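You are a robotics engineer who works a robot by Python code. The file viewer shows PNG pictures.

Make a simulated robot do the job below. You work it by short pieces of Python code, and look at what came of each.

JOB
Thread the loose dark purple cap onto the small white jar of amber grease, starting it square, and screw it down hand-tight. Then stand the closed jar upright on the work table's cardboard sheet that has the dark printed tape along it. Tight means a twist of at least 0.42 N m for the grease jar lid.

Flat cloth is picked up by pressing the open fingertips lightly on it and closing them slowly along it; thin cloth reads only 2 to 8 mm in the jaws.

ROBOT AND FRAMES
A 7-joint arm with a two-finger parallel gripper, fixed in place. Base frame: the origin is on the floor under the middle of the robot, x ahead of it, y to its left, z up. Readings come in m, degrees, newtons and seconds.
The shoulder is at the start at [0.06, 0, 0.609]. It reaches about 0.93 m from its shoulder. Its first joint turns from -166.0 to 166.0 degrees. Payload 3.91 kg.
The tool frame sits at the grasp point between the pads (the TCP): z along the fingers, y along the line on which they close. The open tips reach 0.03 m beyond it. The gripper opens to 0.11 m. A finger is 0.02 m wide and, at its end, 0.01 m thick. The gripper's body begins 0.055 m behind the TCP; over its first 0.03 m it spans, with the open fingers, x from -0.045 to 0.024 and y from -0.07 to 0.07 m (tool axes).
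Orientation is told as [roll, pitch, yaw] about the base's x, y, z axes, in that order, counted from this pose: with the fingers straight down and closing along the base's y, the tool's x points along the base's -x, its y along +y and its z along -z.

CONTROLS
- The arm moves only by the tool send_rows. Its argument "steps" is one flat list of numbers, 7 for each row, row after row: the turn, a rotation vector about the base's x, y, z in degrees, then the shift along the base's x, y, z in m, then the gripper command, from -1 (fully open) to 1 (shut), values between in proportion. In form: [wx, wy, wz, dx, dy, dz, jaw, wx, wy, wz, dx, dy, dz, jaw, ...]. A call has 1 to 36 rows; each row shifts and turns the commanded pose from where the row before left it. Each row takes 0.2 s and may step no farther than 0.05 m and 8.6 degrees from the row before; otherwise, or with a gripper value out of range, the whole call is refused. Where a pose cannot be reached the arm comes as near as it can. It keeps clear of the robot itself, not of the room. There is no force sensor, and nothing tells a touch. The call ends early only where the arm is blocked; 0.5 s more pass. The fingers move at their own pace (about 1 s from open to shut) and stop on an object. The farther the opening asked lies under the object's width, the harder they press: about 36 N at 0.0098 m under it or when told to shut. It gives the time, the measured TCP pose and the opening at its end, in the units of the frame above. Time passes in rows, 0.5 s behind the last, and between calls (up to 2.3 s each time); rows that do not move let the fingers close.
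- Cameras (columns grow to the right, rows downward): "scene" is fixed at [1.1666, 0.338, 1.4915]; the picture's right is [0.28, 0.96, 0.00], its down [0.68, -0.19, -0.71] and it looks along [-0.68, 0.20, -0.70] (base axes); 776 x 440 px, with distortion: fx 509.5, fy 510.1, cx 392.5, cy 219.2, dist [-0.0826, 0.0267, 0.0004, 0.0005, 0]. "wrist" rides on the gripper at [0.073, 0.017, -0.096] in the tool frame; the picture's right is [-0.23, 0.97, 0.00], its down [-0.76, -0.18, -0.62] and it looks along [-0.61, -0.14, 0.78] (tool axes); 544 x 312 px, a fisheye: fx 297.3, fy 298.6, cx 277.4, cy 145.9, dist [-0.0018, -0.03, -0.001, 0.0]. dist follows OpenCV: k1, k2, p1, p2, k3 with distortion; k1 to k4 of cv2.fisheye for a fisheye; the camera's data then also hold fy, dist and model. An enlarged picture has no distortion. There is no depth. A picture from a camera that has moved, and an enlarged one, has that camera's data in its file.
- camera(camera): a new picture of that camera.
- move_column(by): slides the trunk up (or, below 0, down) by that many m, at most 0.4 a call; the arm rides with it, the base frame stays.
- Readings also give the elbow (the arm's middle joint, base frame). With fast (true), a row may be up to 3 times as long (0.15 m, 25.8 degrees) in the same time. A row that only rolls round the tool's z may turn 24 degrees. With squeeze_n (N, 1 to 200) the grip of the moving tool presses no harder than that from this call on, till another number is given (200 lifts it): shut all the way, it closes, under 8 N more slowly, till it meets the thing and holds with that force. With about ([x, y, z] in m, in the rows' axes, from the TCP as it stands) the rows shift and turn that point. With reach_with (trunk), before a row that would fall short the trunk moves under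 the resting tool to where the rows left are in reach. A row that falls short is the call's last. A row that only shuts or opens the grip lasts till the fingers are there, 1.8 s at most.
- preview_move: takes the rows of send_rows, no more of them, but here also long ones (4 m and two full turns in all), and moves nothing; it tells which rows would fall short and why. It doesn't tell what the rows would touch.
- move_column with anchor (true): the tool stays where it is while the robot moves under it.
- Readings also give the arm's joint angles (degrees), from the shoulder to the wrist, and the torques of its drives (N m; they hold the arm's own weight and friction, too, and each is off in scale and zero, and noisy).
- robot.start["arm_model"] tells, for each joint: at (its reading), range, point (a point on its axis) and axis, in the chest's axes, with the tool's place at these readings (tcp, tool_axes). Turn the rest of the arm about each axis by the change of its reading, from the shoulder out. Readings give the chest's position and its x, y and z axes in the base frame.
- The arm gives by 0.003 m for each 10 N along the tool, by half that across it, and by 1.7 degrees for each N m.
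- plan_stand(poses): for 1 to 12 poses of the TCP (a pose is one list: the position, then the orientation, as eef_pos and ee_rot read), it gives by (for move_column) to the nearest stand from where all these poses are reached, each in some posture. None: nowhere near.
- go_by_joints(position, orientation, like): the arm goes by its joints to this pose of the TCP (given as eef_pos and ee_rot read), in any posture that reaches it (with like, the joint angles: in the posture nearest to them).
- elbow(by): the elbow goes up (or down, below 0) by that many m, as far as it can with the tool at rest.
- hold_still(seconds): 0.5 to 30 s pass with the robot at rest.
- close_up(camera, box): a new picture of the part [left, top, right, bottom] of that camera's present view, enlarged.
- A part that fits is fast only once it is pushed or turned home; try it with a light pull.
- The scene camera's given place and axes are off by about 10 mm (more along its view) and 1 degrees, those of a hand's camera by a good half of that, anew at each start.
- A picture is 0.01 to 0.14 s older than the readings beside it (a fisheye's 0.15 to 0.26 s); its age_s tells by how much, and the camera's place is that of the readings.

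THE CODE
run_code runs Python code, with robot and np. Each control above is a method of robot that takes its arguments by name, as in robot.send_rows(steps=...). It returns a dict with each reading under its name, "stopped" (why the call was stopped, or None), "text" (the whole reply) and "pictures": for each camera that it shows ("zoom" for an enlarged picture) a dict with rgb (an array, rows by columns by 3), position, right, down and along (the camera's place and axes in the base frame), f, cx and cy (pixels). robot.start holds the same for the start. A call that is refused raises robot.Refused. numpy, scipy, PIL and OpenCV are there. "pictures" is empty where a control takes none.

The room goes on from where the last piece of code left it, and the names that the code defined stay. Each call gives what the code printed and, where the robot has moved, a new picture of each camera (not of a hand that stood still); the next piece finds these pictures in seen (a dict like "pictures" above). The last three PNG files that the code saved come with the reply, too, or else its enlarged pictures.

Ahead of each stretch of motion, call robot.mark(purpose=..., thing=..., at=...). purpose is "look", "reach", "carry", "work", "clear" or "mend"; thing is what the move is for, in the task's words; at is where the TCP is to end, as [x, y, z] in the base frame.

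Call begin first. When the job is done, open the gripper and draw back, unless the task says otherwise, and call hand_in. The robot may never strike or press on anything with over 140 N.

Request:
begin()

```text
The code runs in /workdir/runs/start0.
clock: 0.0
eef_pos: [0.0504, 0.4036, 0.9355]
ee_rot: [0.0, -0.2, 0.0]
width: 0.1103
joint angles: [-98.9, 9.6, -9.7, 57.4, 1.7, 113.0, 89.9]
joint torques: [0.09, -13.03, -1.68, -6.36, 0.05, 0.07, 0.06]
elbow: [0.0506, 0.0975, 0.9726]
trunk travel left (down, up): [-0.164, 0.026]
chest position: [0.0001, 0.0026, 0.6077]
chest axes: [[1.0, 0.0, 0.0005], [0.0, 1.0, -0.0031], [-0.0005, 0.0031, 1.0]]
at 0 s; pictures: scene, wrist
```

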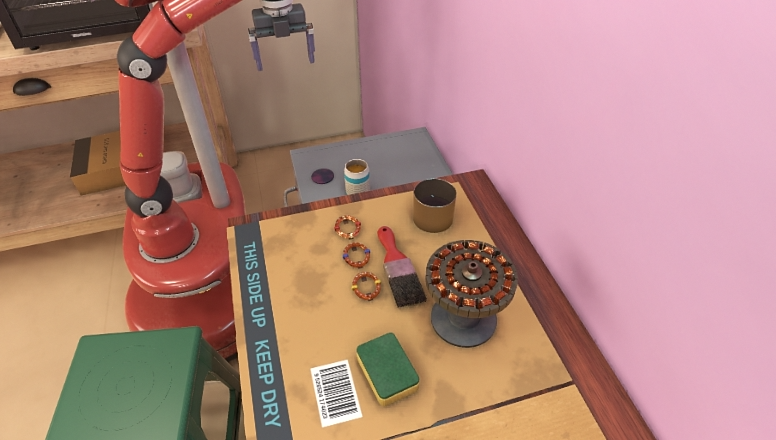

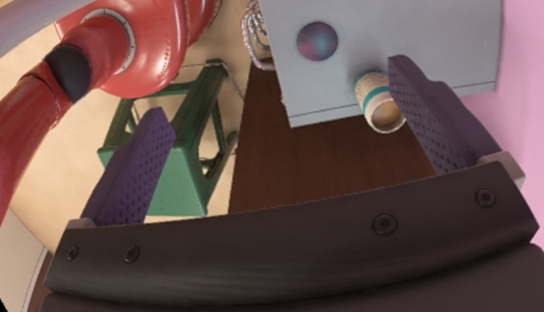

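```python
import numpy as np, cv2, json
from PIL import Image
print(robot.start.keys())
for k,v in robot.start.items():
    if k not in('pictures','text'): print(k,v)
for c,p in robot.start['pictures'].items():
    print(c,{k:(v if k!='rgb' else v.shape) for k,v in p.items()})
z1=robot.close_up(camera='scene',box=[280,120,440,220])
z2=robot.close_up(camera='wrist',box=[270,0,430,150])
for z in (z1,z2):
    print({k:(v if k!='rgb' else v.shape) for k,v in z['pictures']['zoom'].items()})
```

```text
dict_keys(['stopped', 'text', 'clock', 'eef_pos', 'ee_rot', 'width', 'joint angles', 'joint torques', 'elbow', 'trunk travel left (down, up)', 'chest position', 'chest axes', 'pictures', 'arm_model'])
stopped None
clock 0.0
eef_pos [0.0504, 0.4036, 0.9355]
ee_rot [0.0, -0.2, 0.0]
width 0.1103
joint angles [-98.9, 9.6, -9.7, 57.4, 1.7, 113.0, 89.9]
joint torques [0.09, -13.03, -1.68, -6.36, 0.05, 0.07, 0.06]
elbow [0.0506, 0.0975, 0.9726]
trunk travel left (down, up) [-0.164, 0.026]
chest position [0.0001, 0.0026, 0.6077]
chest axes [[1.0, 0.0, 0.0005], [0.0, 1.0, -0.0031], [-0.0005, 0.0031, 1.0]]
arm_model {'at': [-98.86, 9.55, -9.71, 57.45, 1.7, 112.99, 89.91], 'range': [[-164.0, 164.0], [-84.0, 118.0], [-147.0, 147.0], [2.0, 147.0], [-164.0, 164.0], [-115.0, 115.0], [-172.0, 172.0]], 'point': [[0.0602, -0.0014, -0.1673], [0.0603, -0.0019, 0.0002], [0.0575, 0.0162, 0.111], [0.0516, 0.0959, 0.3635], [0.0505, 0.1824, 0.4421], [0.0506, 0.3983, 0.5351], [0.0506, 0.3987, 0.4651]], 'axis': [[-0.0005, 0.0031, -1.0], [-0.9881, -0.154, 0.0], [-0.0251, 0.1609, 0.9866], [-0.9995, 0.0126, -0.0274], [0.0007, 0.9184, 0.3955], [-1.0, 0.0008, -0.0001], [0.0001, 0.0054, -1.0]], 'slides': [False, False, False, False, False, False, False], 'tcp': [0.0507, 0.3994, 0.3301], 'tool_axes': [[-1.0, -0.0008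, -0.0001], [-0.0008, 1.0, 0.0054], [0.0001, 0.0054, -1.0]]}
scene {'position': array([1.1666, 0.338 , 1.4915]), 'right': array([0.2758, 0.9612, 0.    ]), 'down': array([ 0.6773, -0.1943, -0.7096]), 'along': array([-0.6821,  0.1957, -0.7046]), 'f': 509.5, 'cx': 392.5, 'cy': 219.2, 'fy': 510.1, 'dist': array([-0.0826,  0.0267,  0.0004,  0.0005,  0.    ]), 'model': 'radial', 'age_s': 0.101, 'rgb': (440, 776, 3)}
wrist {'position': array([-0.0211,  0.4228,  1.0326]), 'right': array([ 2.264e-01,  9.740e-01, -1.000e-04]), 'down': array([ 0.7616, -0.177 ,  0.6235]), 'along': array([ 0.6073, -0.1412, -0.7818]), 'f': 297.3, 'cx': 277.4, 'cy': 145.9, 'fy': 298.6, 'dist': array([-0.0018, -0.03  , -0.001 ,  0.    ]), 'model': 'fisheye', 'age_s': 0.191, 'rgb': (312, 544, 3)}
{'position': array([1.1666, 0.338 , 1.4915]), 'right': array([0.2758, 0.9612, 0.    ]), 'down': array([ 0.6773, -0.1943, -0.7096]), 'along': array([-0.6821,  0.1957, -0.7046]), 'f': 2240.6, 'cx': 532.3, 'cy': 439.0, 'age_s': 0.101, 'rgb': (443, 776, 3)}
{'position': array([-0.0211,  0.4228,  1.0326]), 'right': array([ 2.264e-01,  9.740e-01, -1.000e-04]), 'down': array([ 0.7616, -0.177 ,  0.6235]), 'along': array([ 0.6073, -0.1412, -0.7818]), 'f': 829.3, 'cx': 22.2, 'cy': 513.7, 'age_s': 0.191, 'rgb': (544, 544, 3)}
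at 0 s; pictures: 002_zoom.png, 003_zoom.png
```

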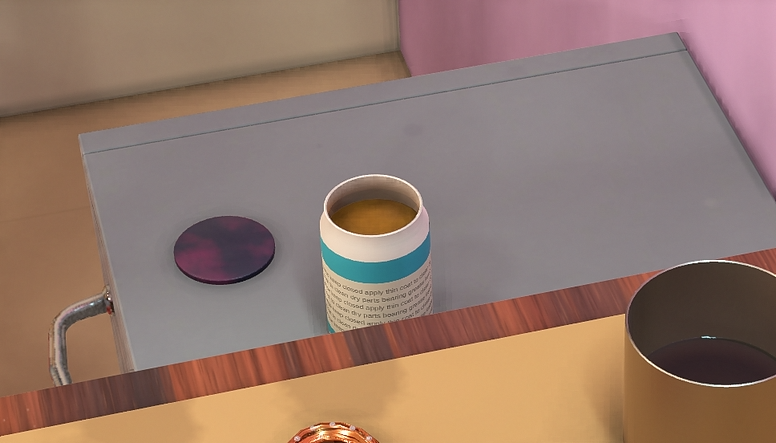

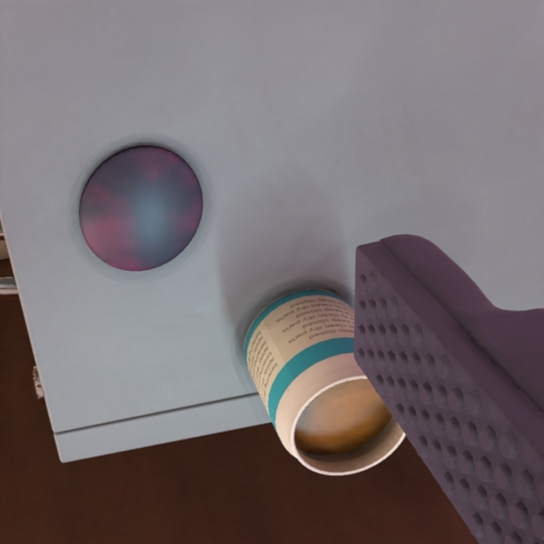

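```python
from scipy.spatial.transform import Rotation as Ro
from scipy.optimize import least_squares
def ray(p,u,v):
    m=p.get('model'); fx=p['f']; fy=p.get('fy',fx)
    K=np.array([[fx,0,p['cx']],[0,fy,p['cy']],[0,0,1.]])
    pt=np.array([[[u,v]]],float)
    if m=='fisheye': x,y=cv2.fisheye.undistortPoints(pt,K,np.array(p['dist']))[0,0]
    elif m=='radial': x,y=cv2.undistortPoints(pt,K,np.array(p['dist']))[0,0]
    else: x,y=(u-p['cx'])/fx,(v-p['cy'])/fy
    d=x*np.array(p['right'])+y*np.array(p['down'])+np.array(p['along'])
    return np.array(p['position']),d/np.linalg.norm(d)
def proj(p,P):
    P=np.atleast_2d(P)-np.array(p['position'])
    c=np.stack([P@p['right'],P@p['down'],P@p['along']],1)
    m=p.get('model'); fx=p['f']; fy=p.get('fy',fx)
    K=np.array([[fx,0,p['cx']],[0,fy,p['cy']],[0,0,1.]])
    if m=='fisheye': return cv2.fisheye.projectPoints(c[None],np.zeros(3),np.zeros(3),K,np.array(p['dist']))[0][0]
    if m=='radial': return cv2.projectPoints(c,np.zeros(3),np.zeros(3),K,np.array(p['dist']))[0][:,0]
    return np.stack([c[:,0]/c[:,2]*fx+p['cx'],c[:,1]/c[:,2]*fy+p['cy']],1)
def tri(*rs):
    A=np.zeros((3,3));b=np.zeros(3)
    for o,d in rs:
        M=np.eye(3)-np.outer(d,d);A+=M;b+=M@o
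    X=np.linalg.solve(A,b)
    return X,[np.linalg.norm(np.cross(X-o,d)) for o,d in rs]
def onz(p,u,v,z):
    o,d=ray(p,u,v);return o+d*(z-o[2])/d[2]
s0=z1['pictures']['zoom'];w0=z2['pictures']['zoom']
S0=robot.start['pictures']['scene'];W0=robot.start['pictures']['wrist']
print('cap',tri(ray(s0,224.5,247),ray(w0,141,208)))
print('jar top',tri(ray(s0,373.5,204.5),ray(w0,350,425)))
for z in (.58,.6,.62,.66,.68,.7):
    print(z,np.linalg.norm(onz(s0,174,250,z)-onz(s0,275,245,z)),np.linalg.norm(onz(w0,80,208,z)-onz(w0,202,208,z)),np.linalg.norm(onz(s0,324,206,z)-onz(s0,423,202,z)))
z3=robot.close_up(camera='scene',box=[210,150,600,440])
z4=robot.close_up(camera='scene',box=[300,150,385,205])
z5=robot.close_up(camera='wrist',box=[130,0,400,220])
```

```text
cap (array([0.12252744, 0.44700807, 0.62761601]), [np.float64(0.001240983504790663), np.float64(0.0012409835047907296)])
jar top (array([0.21120754, 0.52144891, 0.71213166]), [np.float64(0.0005516600023200339), np.float64(0.0005516600023200459)])
0.58 0.06351635974318288 0.06581290927794885 0.06383417459161905
0.6 0.06212269304558154 0.06290469410879511 0.062433534446986516
0.62 0.06072902634798013 0.05999647893964136 0.06103289430235424
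0.66 0.05794169295277732 0.05418004860133395 0.058231614013089655
0.68 0.056548026255175916 0.051271833432180156 0.05683097386845723
0.7 0.05515435955757464 0.04836361826302648 0.05543033372382485
at 0 s; pictures: 004_zoom.png, 005_zoom.png, 006_zoom.png
```

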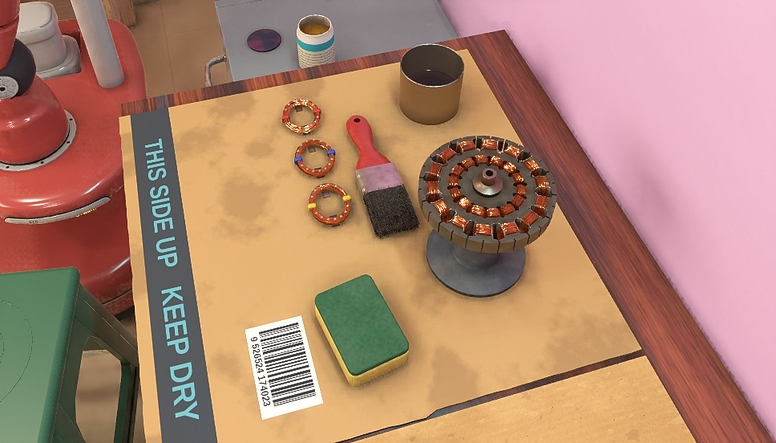

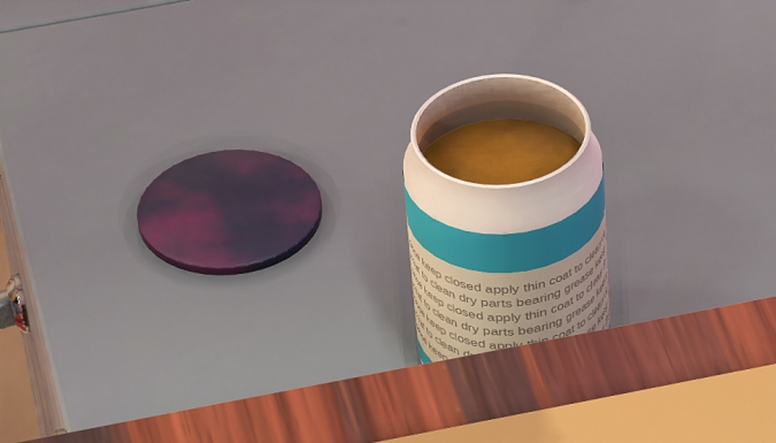

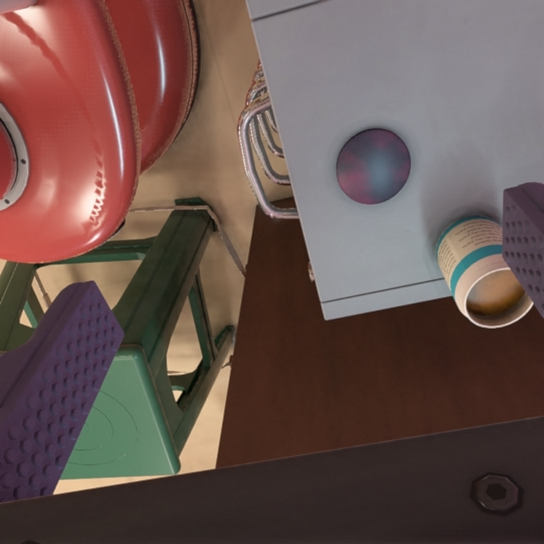

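```python
w1=z5['pictures']['zoom']; s1=z3['pictures']['zoom']; s2=z4['pictures']['zoom']
print('floor corner',onz(w1,257,205,0))
o,d1=ray(w1,257,205);_,d2=ray(w1,217,468)
n=np.cross(d1,d2);n/=np.linalg.norm(n);print('plane n',n)
oo,dd=ray(s1,119,103)
t=((o-oo)@n)/(dd@n);print('table corner',oo+t*dd)
for z in (.7,.75,.8,.85,.9):
    print(z,onz(s1,119,103,z).round(3),onz(s1,503,30,z).round(3),onz(s1,131,116,z).round(3),onz(s1,467,49,z).round(3),onz(s1,641,350,z).round(3))
print('cart corners wrist',onz(w1,325,320,.62),onz(w1,252,20,.62),onz(w1,450,295,.62))
print('cart corners scene',onz(s0,79,134,.62),onz(s0,680,32,.62),onz(s0,83,153,.62),onz(s0,136,368,.62))
print('cart groove corner',tri(ray(s0,83,153),ray(w1,252,20)))
z6=robot.close_up(camera='scene',box=[305,160,340,192])
z7=robot.close_up(camera='wrist',box=[285,10,350,75])
z8=robot.close_up(camera='scene',box=[200,0,380,100])
```

```text
floor corner [0.37072482 0.23370112 0.        ]
plane n [-0.41476055 -0.90988365  0.00924317]
table corner [0.41471813 0.22186129 0.80857767]
0.7 [0.295 0.203 0.7  ] [0.294 0.817 0.7  ] [0.328 0.219 0.7  ] [0.323 0.743 0.7  ] [0.857 0.743 0.7  ]
0.75 [0.35  0.212 0.75 ] [0.349 0.787 0.75 ] [0.381 0.226 0.75 ] [0.376 0.718 0.75 ] [0.877 0.717 0.75 ]
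0.8 [0.405 0.22  0.8  ] [0.404 0.757 0.8  ] [0.434 0.234 0.8  ] [0.429 0.692 0.8  ] [0.896 0.691 0.8  ]
0.85 [0.46  0.229 0.85 ] [0.46  0.727 0.85 ] [0.487 0.241 0.85 ] [0.483 0.666 0.85 ] [0.916 0.666 0.85 ]
0.9 [0.515 0.237 0.9  ] [0.515 0.696 0.9  ] [0.54  0.249 0.9  ] [0.536 0.641 0.9  ] [0.936 0.64  0.9  ]
cart corners wrist [0.26618987 0.38012492 0.62      ] [0.00725441 0.38105218 0.62      ] [0.2646399  0.50375218 0.62      ]
cart corners scene [-0.02323554  0.37768547  0.62      ] [-0.02468555  0.7835972   0.62      ] [-0.00272475  0.37739354  0.62      ] [0.20537177 0.37868961 0.62      ]
cart groove corner (array([0.00658088, 0.3793901 , 0.62654094]), [np.float64(0.0023244738044305826), np.float64(0.0023244738044305873)])
at 0 s; pictures: 007_zoom.png, 008_zoom.png, 009_zoom.png
```

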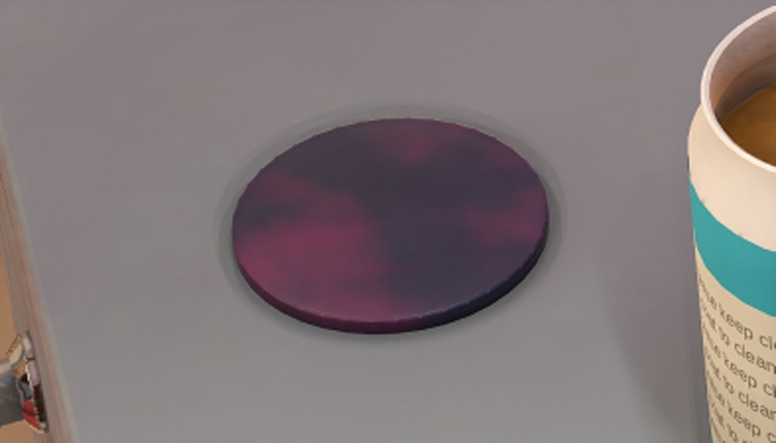

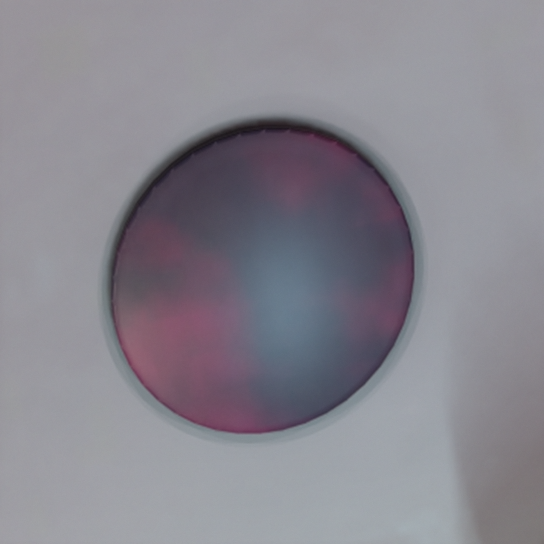

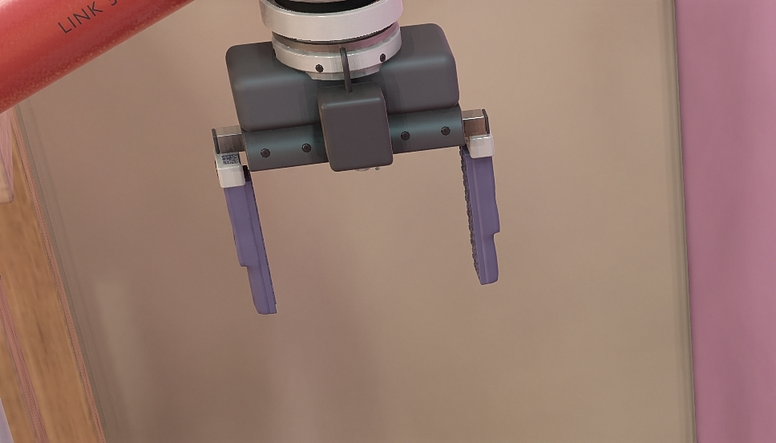

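```python
f1=robot.close_up(camera='wrist',box=[120,90,210,180])['pictures']['zoom']
f2=robot.close_up(camera='wrist',box=[365,40,455,130])['pictures']['zoom']
s3=z8['pictures']['zoom']
R0=np.diag([-1.,1,-1])
def Rtool(rot): return Ro.from_euler('xyz',rot,degrees=True).as_matrix()@R0
P=np.array(robot.start['eef_pos']);R=Rtool(robot.start['ee_rot'])
print('cam in tool',R.T@(W0['position']-P),R.T@W0['right'],R.T@W0['down'],R.T@W0['along'])
for sy,f in((-1,f1),(1,f2)):
    pts=np.array([[x,sy*y,0.03] for x in(-.01,.01) for y in(.05515,.06515)])
    Wp=P+pts@R.T
    print(sy,np.c_[pts,proj(f,Wp),proj(s3,Wp)].round(3))
```

```text
cam in tool [ 0.07116062  0.0192     -0.09734899] [-2.26398272e-01  9.74000000e-01  8.90282871e-04] [-0.76377178 -0.177      -0.62083772] [-0.60456731 -0.1412      0.78391511]
-1 [[-1.00000e-02 -5.50000e-02  3.00000e-02  3.83456e+02  2.97231e+02
   2.89873e+02  3.30551e+02]
 [-1.00000e-02 -6.50000e-02  3.00000e-02  2.97698e+02  3.13941e+02
   2.71388e+02  3.33078e+02]
 [ 1.00000e-02 -5.50000e-02  3.00000e-02  2.96340e+02  1.39831e+02
   2.86151e+02  3.13278e+02]
 [ 1.00000e-02 -6.50000e-02  3.00000e-02  2.04437e+02  1.59394e+02
   2.67875e+02  3.15748e+02]]
1 [[-1.00000e-02  5.50000e-02  3.00000e-02  8.75360e+01  3.75018e+02
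   4.89731e+02  3.03225e+02]
 [-1.00000e-02  6.50000e-02  3.00000e-02  1.80725e+02  3.56861e+02
   5.07493e+02  3.00797e+02]
 [ 1.00000e-02  5.50000e-02  3.00000e-02  8.72430e+01  2.05767e+02
   4.83805e+02  2.86572e+02]
 [ 1.00000e-02  6.50000e-02  3.00000e-02  1.89075e+02  1.84091e+02
   5.01375e+02  2.84198e+02]]
at 0 s; pictures: 010_zoom.png, 011_zoom.png
```

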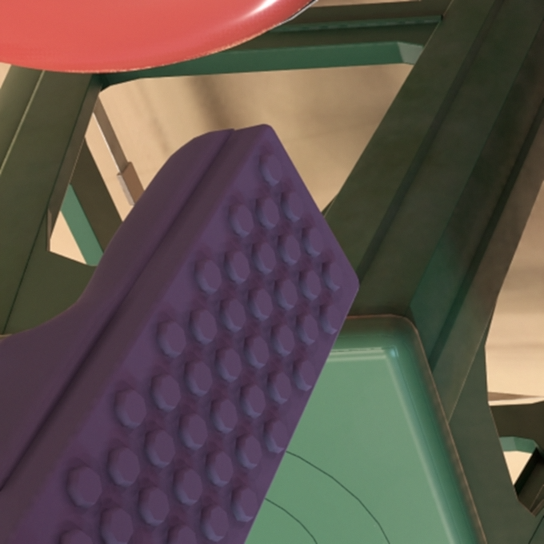

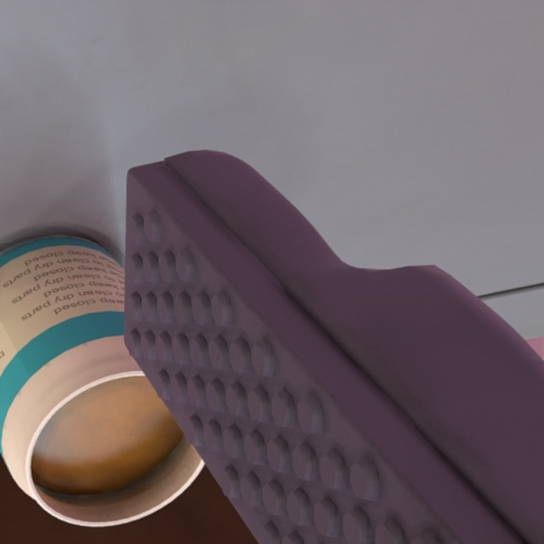

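```python
def jaw(w): return float(np.clip(1-2*w/0.11,-1,1))
cmd={'p':np.array(robot.start['eef_pos'],float),'yaw':0.0,'j':-1.0}
LOG=[]
def show(r):
    print({k:r[k] for k in('stopped','clock','eef_pos','ee_rot','width','joint angles','joint torques','elbow','chest position') if k in r})
def send(rows,**kw):
    rows=np.array(rows,float).reshape(-1,7)
    r=robot.send_rows(steps=[float(x) for x in rows.ravel()],**kw)
    cmd['p']=cmd['p']+rows[:,3:6].sum(0);cmd['yaw']+=rows[:,2].sum();cmd['j']=rows[-1,6]
    LOG.append((cmd['p'].copy(),cmd['yaw'],{k:v for k,v in r.items() if k!='pictures'}))
    print('cmd',cmd['p'].round(4),round(cmd['yaw'],2));show(r)
    return r
def line(p,yaw=None,j=None,n=None,start=None):
    st=start or cmd
    yaw=st['yaw'] if yaw is None else yaw; j=st['j'] if j is None else j
    d=np.array(p,float)-st['p'];dy=yaw-st['yaw']
    if n is None: n=int(max(1,np.ceil(np.linalg.norm(d)/0.035),np.ceil(abs(dy)/8.3)))
    return [[0,0,dy/n,*(d/n),st['j']+(j-st['j'])*(i+1)/n] for i in range(n)]
VIEWS=[]
def snap(boxes,r):
    out={'r':{k:v for k,v in r.items() if k!='pictures'},'cmd':(cmd['p'].copy(),cmd['yaw'])}
    out['full']=robot.camera(camera='wrist')['pictures']['wrist']
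    for k,b in boxes.items():
        out[k]=robot.close_up(camera='wrist',box=[int(x) for x in b])['pictures']['zoom']
    VIEWS.append(out);return out
VIEWS.append({'r':{k:v for k,v in robot.start.items() if k!='pictures'},'cmd':(cmd['p'].copy(),0.),'full':W0,'cap':z7['pictures']['zoom'],'jar':w0,'fl':f1,'fr':f2})
pv=robot.preview_move(steps=[0,0,45,0.072,0.043,-0.285,-0.5, 0,0,0,0,0,0.12,0, 0,0,100,0.04,0.04,0,0, 0,0,95,0.049,0.034,-0.03,0, 0,0,-165,0,0,0,0, 0,0,-165,0,0,0,0])
print(pv['text'])
robot.mark(purpose='reach',thing='dark purple cap',at=[0.1225,0.447,0.652])
r=send(line([0.112,0.44,0.785],yaw=30,j=jaw(0.095),n=6))
```

```text
every row is in reach
cmd [0.112 0.44  0.785] 30.0
{'stopped': None, 'clock': 1.8, 'eef_pos': [0.112, 0.4411, 0.7837], 'ee_rot': [-0.2, 0.0, 30.1], 'width': 0.0953, 'joint angles': [-90.3, 8.9, -8.2, 84.5, 1.1, 86.7, 52.1], 'joint torques': [-0.25, -14.36, -1.2, -7.66, -0.08, 0.09, 0.06], 'elbow': [0.0636, 0.0944, 0.975], 'chest position': [0.0003, 0.0027, 0.6077]}
at 2 s; pictures: scene, wrist
```

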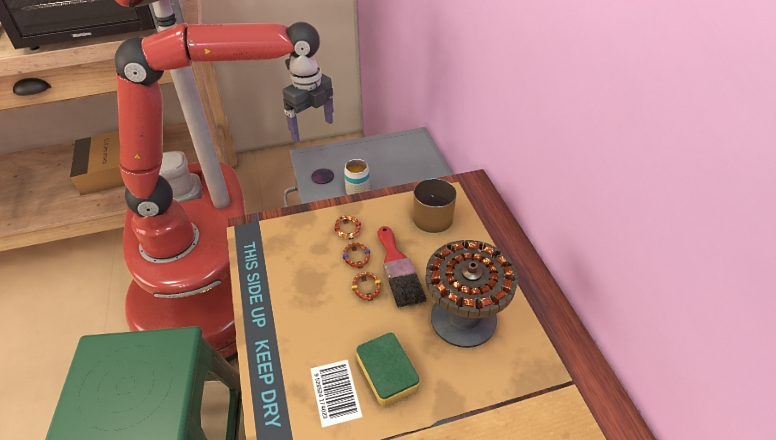

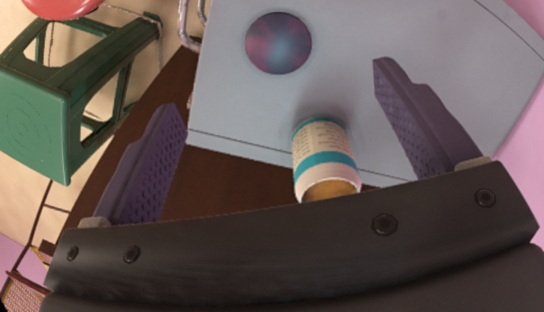

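```python
v=snap({'fl':[130,85,220,175],'fr':[350,40,440,130],'cap':[235,0,325,90],'jar':[275,105,380,210]},r)
P=np.array(r['eef_pos']);R=Rtool(r['ee_rot']);W=v['full']
print('cam in tool',R.T@(W['position']-P),R.T@W['right'],R.T@W['down'],R.T@W['along'])
print(tri(ray(VIEWS[0]['cap'],263,282),ray(W,278.5,43.5)))
```

```text
cam in tool [ 0.0713243   0.01720023 -0.09576062] [-0.22671096  0.97394602  0.0012003 ] [-0.76173467 -0.17661838 -0.62338728] [-0.60690779 -0.14229905  0.78190148]
(array([0.14419794, 0.45176442, 0.5678177 ]), [np.float64(0.0003901858409914103), np.float64(0.0003901858409914307)])
at 2 s; pictures: 017_zoom.png, 018_zoom.png, 019_zoom.png
```

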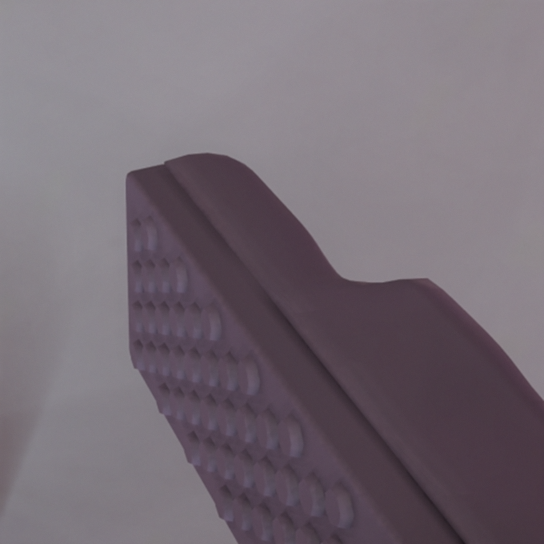

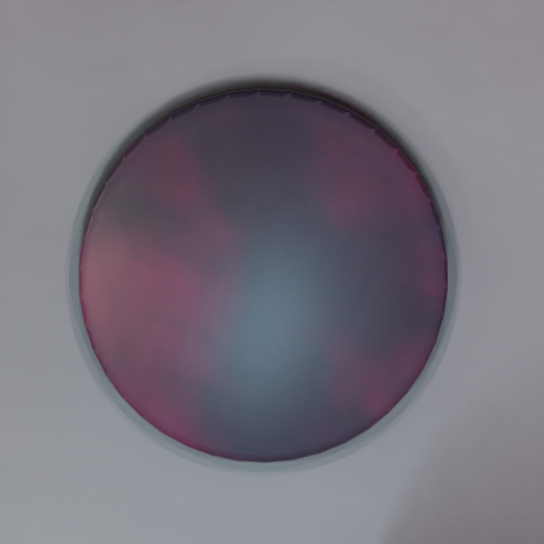

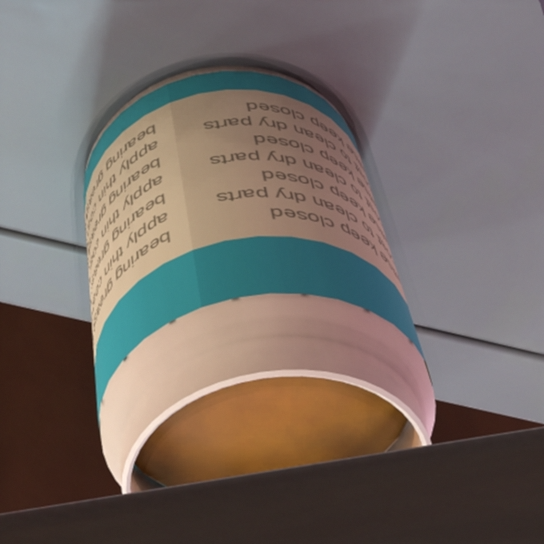

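```python
from scipy.ndimage import map_coordinates, gaussian_filter
def rays(p,uv):
    uv=np.array(uv,float).reshape(-1,2)
    m=p.get('model'); fx=p['f']; fy=p.get('fy',fx)
    K=np.array([[fx,0,p['cx']],[0,fy,p['cy']],[0,0,1.]])
    if m=='fisheye': xy=cv2.fisheye.undistortPoints(uv[None],K,np.array(p['dist']))[0]
    elif m=='radial': xy=cv2.undistortPoints(uv[None],K,np.array(p['dist'])).reshape(-1,2)
    else: xy=np.c_[(uv[:,0]-p['cx'])/fx,(uv[:,1]-p['cy'])/fy]
    d=np.c_[xy,np.ones(len(xy))]
    return d/np.linalg.norm(d,axis=1)[:,None]
def camR(p): return np.stack([p['right'],p['down'],p['along']],1)
def edges(img,pts,half=8,chan=None,sign=0,sig=1.2,closed=True):
    # pts: ordered curve; search along normal for the strongest gradient
    g=img.astype(float); g=g@np.array(chan if chan is not None else [1/3]*3)
    g=gaussian_filter(g,sig); pts=np.array(pts,float)
    t=np.gradient(pts,axis=0); nrm=np.c_[t[:,1],-t[:,0]];nrm/=np.linalg.norm(nrm,axis=1)[:,None]
    c=pts.mean(0)
    if np.mean(np.sum(nrm*(pts-c),1))<0:nrm=-nrm
    s=np.arange(-half,half+.01,.25);out=[]
    for p_,n_ in zip(pts,nrm):
        q=p_+s[:,None]*n_;v_=map_coordinates(g,[q[:,1],q[:,0]],order=3,mode='nearest')
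        d=np.gradient(v_);d=np.abs(d) if sign==0 else d*sign
        out.append(q[np.argmax(d)])
    return np.array(out)
def ell(pts,a0=0,a1=360,n=72):
    (cx,cy),(A,B),an=cv2.fitEllipse(np.array(pts,np.float32));t=np.radians(np.linspace(0,360,720));an=np.radians(an)
    x=A/2*np.cos(t);y=B/2*np.sin(t);E=np.c_[cx+x*np.cos(an)-y*np.sin(an),cy+x*np.sin(an)+y*np.cos(an)]
    ang=np.degrees(np.arctan2(E[:,1]-cy,E[:,0]-cx))
    return np.array([E[np.argmin(np.abs((ang-a+180)%360-180))] for a in np.linspace(a0,a1,n)])
def draw(img,sets,name,scale=1):
    im=cv2.resize(img,None,fx=scale,fy=scale,interpolation=cv2.INTER_CUBIC) if scale!=1 else img.copy()
    im=np.ascontiguousarray(im)
    cols=[(0,255,0),(255,255,0),(255,0,0),(0,255,255),(255,0,255),(255,255,255)]
    for i,s in enumerate(sets):
        for u,v in s:
            if np.isfinite(u) and abs(u)<1e4 and abs(v)<1e4: cv2.circle(im,(int(round((u+.5)*scale-.5)),int(round((v+.5)*scale-.5))),1,cols[i%6],-1)
    if name: Image.fromarray(im).save(name)
    return im
c0=edges(VIEWS[0]['cap']['rgb'],ell([(113,300),(150,188),(270,130),(380,180),(413,265),(370,370),(250,433),(150,392)],-10,175,50),chan=[0,1,0],sign=1,half=6)
c1=edges(VIEWS[1]['cap']['rgb'],ell([(79,280),(130,150),(260,92),(400,150),(447,275),(400,400),(260,462),(130,408)],5,185,50),chan=[0,1,0],sign=1,half=6)
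a=draw(VIEWS[0]['cap']['rgb'],[c0],None);b=draw(VIEWS[1]['cap']['rgb'],[c1],None)
j0=edges(w0['rgb'],ell([(291,435),(305,402),(340,379),(335,475),(380,463),(405,437),(300,462)],20,250,40),half=3,sign=-1)
j1=edges(VIEWS[1]['jar']['rgb'],ell([(122,485),(135,440),(180,400),(290,370),(380,386),(420,415),(431,440),(280,560)],175,345,40),half=5,sign=-1)
c=draw(w0['rgb'],[j0],None);d=draw(VIEWS[1]['jar']['rgb'],[j1],None)
Image.fromarray(np.vstack([np.hstack([a,b]),np.hstack([c,d])])).save('e.png')
def fitc(obs,x0):
    def f(x):
        res=[]
        for p,uv in obs:
            d=rays(p,uv)@camR(p).T;o=p['position'];X=o+d*((x[2]-o[2])/d[:,2])[:,None]
            res.append(np.hypot(X[:,0]-x[0],X[:,1]-x[1])-x[3])
        return np.concatenate(res)*1000
    s=least_squares(f,x0,loss='soft_l1',f_scale=.3);return s.x.round(4),np.std(s.fun).round(2)
print(fitc([(VIEWS[0]['cap'],c0),(VIEWS[1]['cap'],c1)],[.12,.447,.625,.03]))
print(fitc([(w0,j0),(VIEWS[1]['jar'],j1)],[.21,.52,.71,.027]))
for z in(.61,.62,.63):
  for p,uv in[(VIEWS[0]['cap'],c0),(VIEWS[1]['cap'],c1)]:
    d=rays(p,uv)@camR(p).T;o=p['position'];X=o+d*((z-o[2])/d[:,2])[:,None]
    s=least_squares(lambda x:np.hypot(X[:,0]-x[0],X[:,1]-x[1])-x[2],[.12,.447,.03]);print(z,s.x.round(4))
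```

```text
(array([0.1309, 0.4484, 0.6111, 0.031 ]), np.float64(0.64))
(array([0.2166, 0.5225, 0.7076, 0.0269]), np.float64(0.41))
0.61 [0.1305 0.4488 0.0312]
0.61 [0.1313 0.4477 0.0318]
0.62 [0.1269 0.4482 0.0305]
0.62 [0.1279 0.4467 0.0306]
0.63 [0.1233 0.4476 0.0297]
0.63 [0.1246 0.4457 0.0294]
at 2 s; pictures: e.png
```

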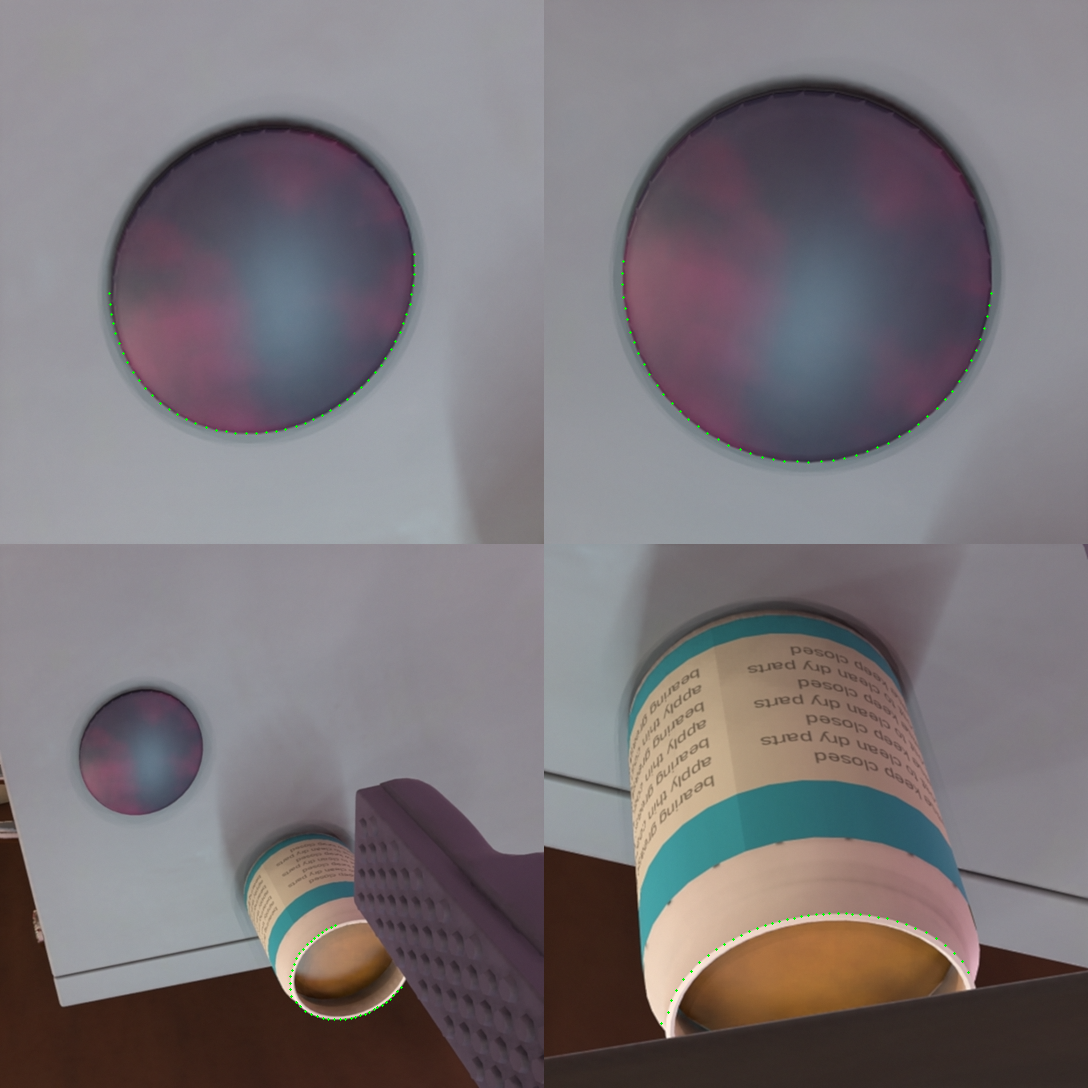

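```python
r=send(line([0.127,0.447,0.686],yaw=55,j=jaw(0.08),n=4))
W=robot.camera(camera='wrist')['pictures']['wrist']
print(proj(W,np.array([[.127,.447,.62],[.214,.522,.62]])))
```

```text
cmd [0.127 0.447 0.686] 55.0
{'stopped': None, 'clock': 3.7, 'eef_pos': [0.1257, 0.4487, 0.6861], 'ee_rot': [0.0, -0.2, 54.9], 'width': 0.0801, 'joint angles': [-86.1, 11.4, -5.2, 97.4, 1.0, 70.9, 25.8], 'joint torques': [-0.27, -15.37, -1.26, -7.21, -0.07, 0.14, 0.19], 'elbow': [0.0703, 0.1112, 0.9678], 'chest position': [0.0003, 0.0027, 0.6077]}
[[275.28864222  71.91412579]
 [273.50996619 201.45205936]]
at 4 s; pictures: scene, wrist
```

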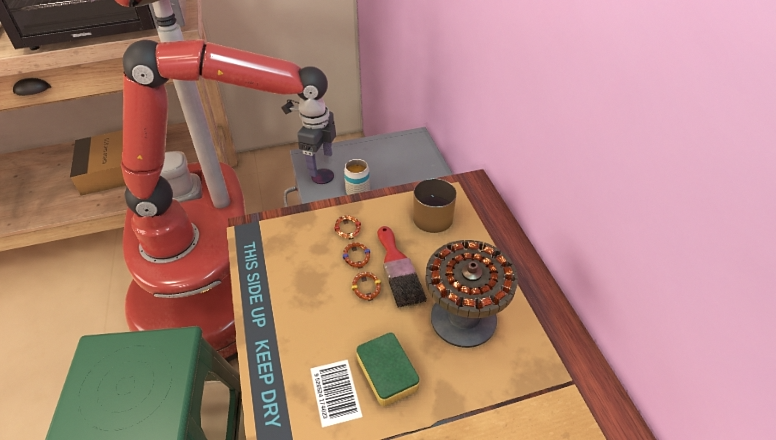

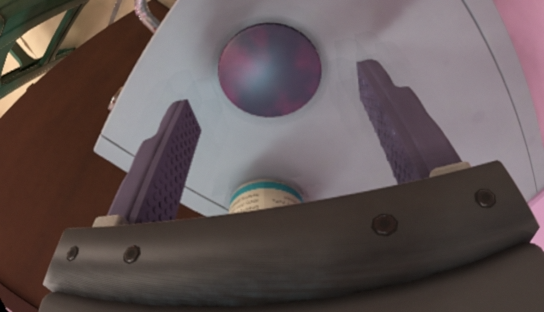

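```python
v=snap({'fl':[140,80,230,170],'fr':[335,45,425,135],'cap':[205,5,335,135],'jar':[215,140,315,240]},r)
v['sc']=robot.close_up(camera='scene',box=[285,130,385,200])['pictures']['zoom']
P=np.array(r['eef_pos']);R=Rtool(r['ee_rot']);W=v['full']
print('cam in tool',R.T@(W['position']-P),R.T@W['right'],R.T@W['down'],R.T@W['along'])
Image.fromarray(np.vstack([np.hstack([VIEWS[i]['fl']['rgb'] for i in(1,2)]),np.hstack([VIEWS[i]['fr']['rgb'] for i in(1,2)])])).save('f.png')
Image.fromarray(np.hstack([v['cap']['rgb'],v['jar']['rgb']])).save('g.png')
Image.fromarray(v['sc']['rgb']).save('h.png')
print(robot.start['arm_model'].keys())
```

```text
cam in tool [ 0.07188646  0.01597821 -0.09595152] [-2.27441957e-01  9.73759815e-01  8.93926036e-04] [-0.76191811 -0.17752972 -0.6228442 ] [-0.60630503 -0.14239829  0.78242117]
dict_keys(['at', 'range', 'point', 'axis', 'slides', 'tcp', 'tool_axes'])
at 4 s; pictures: f.png, g.png, h.png
```

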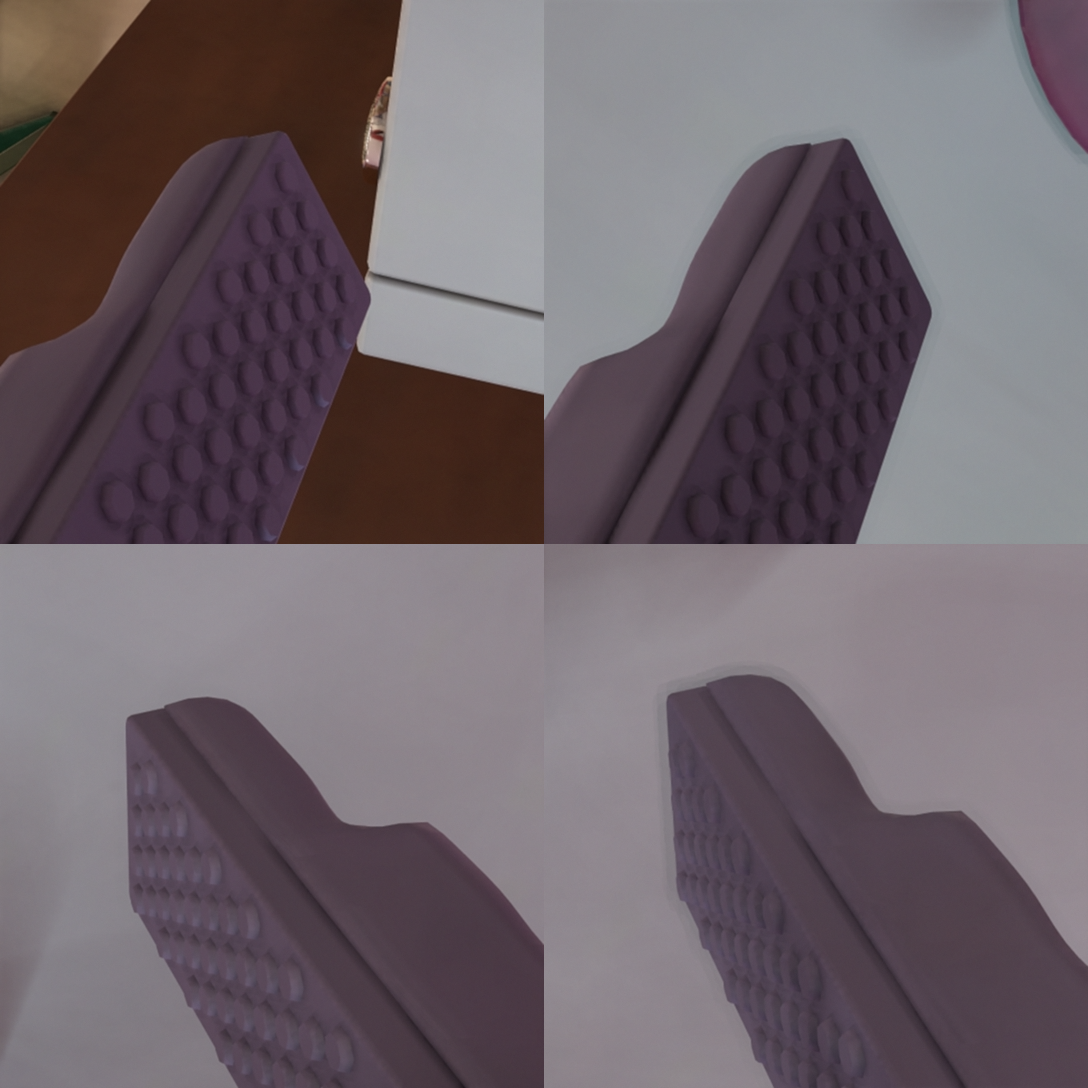

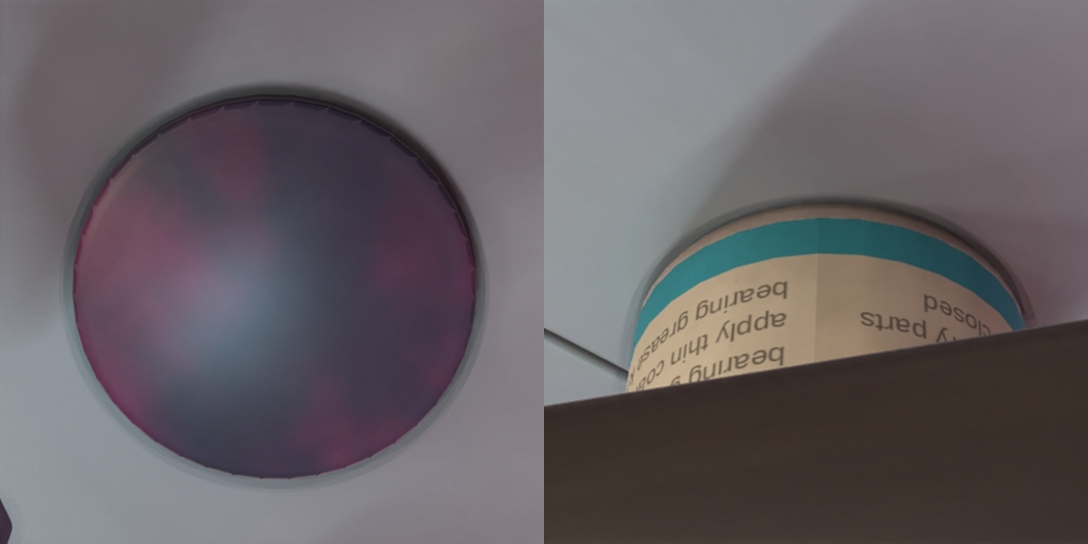

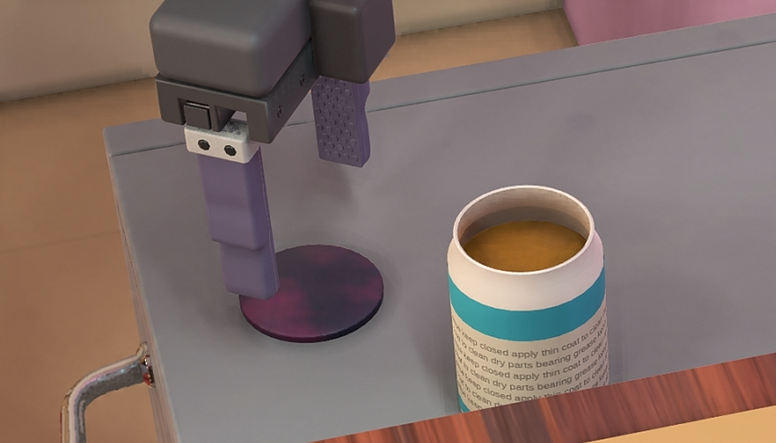

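```python
v['co']=robot.close_up(camera='wrist',box=[70,100,150,180])['pictures']['zoom']
c2=edges(v['cap']['rgb'],ell([(73,290),(130,160),(270,100),(410,160),(476,285),(420,420),(275,479),(130,420)],5,180,50),chan=[0,1,0],sign=1,half=6)
sc_cap=edges(s2['rgb'],ell([(137,215),(160,175),(235,149),(300,168),(322,200),(290,250),(215,267),(155,250)],180,345,40),chan=[0,1,0],sign=1,half=4)
sc_jar=edges(s2['rgb'],ell([(411,130),(440,90),(503,73),(565,90),(591,128),(565,170),(500,188),(440,172)],0,355,60),sign=-1,half=3)
draw(s2['rgb'],[sc_cap,sc_jar],'e.png',2)
Image.fromarray(np.hstack([draw(v['cap']['rgb'],[c2],None),v['co']['rgb']])).save('g.png')
draw(v['sc']['rgb'][60:360,180:420],[],'h.png',3)
```

```text
at 4 s; pictures: e.png, g.png, h.png
```

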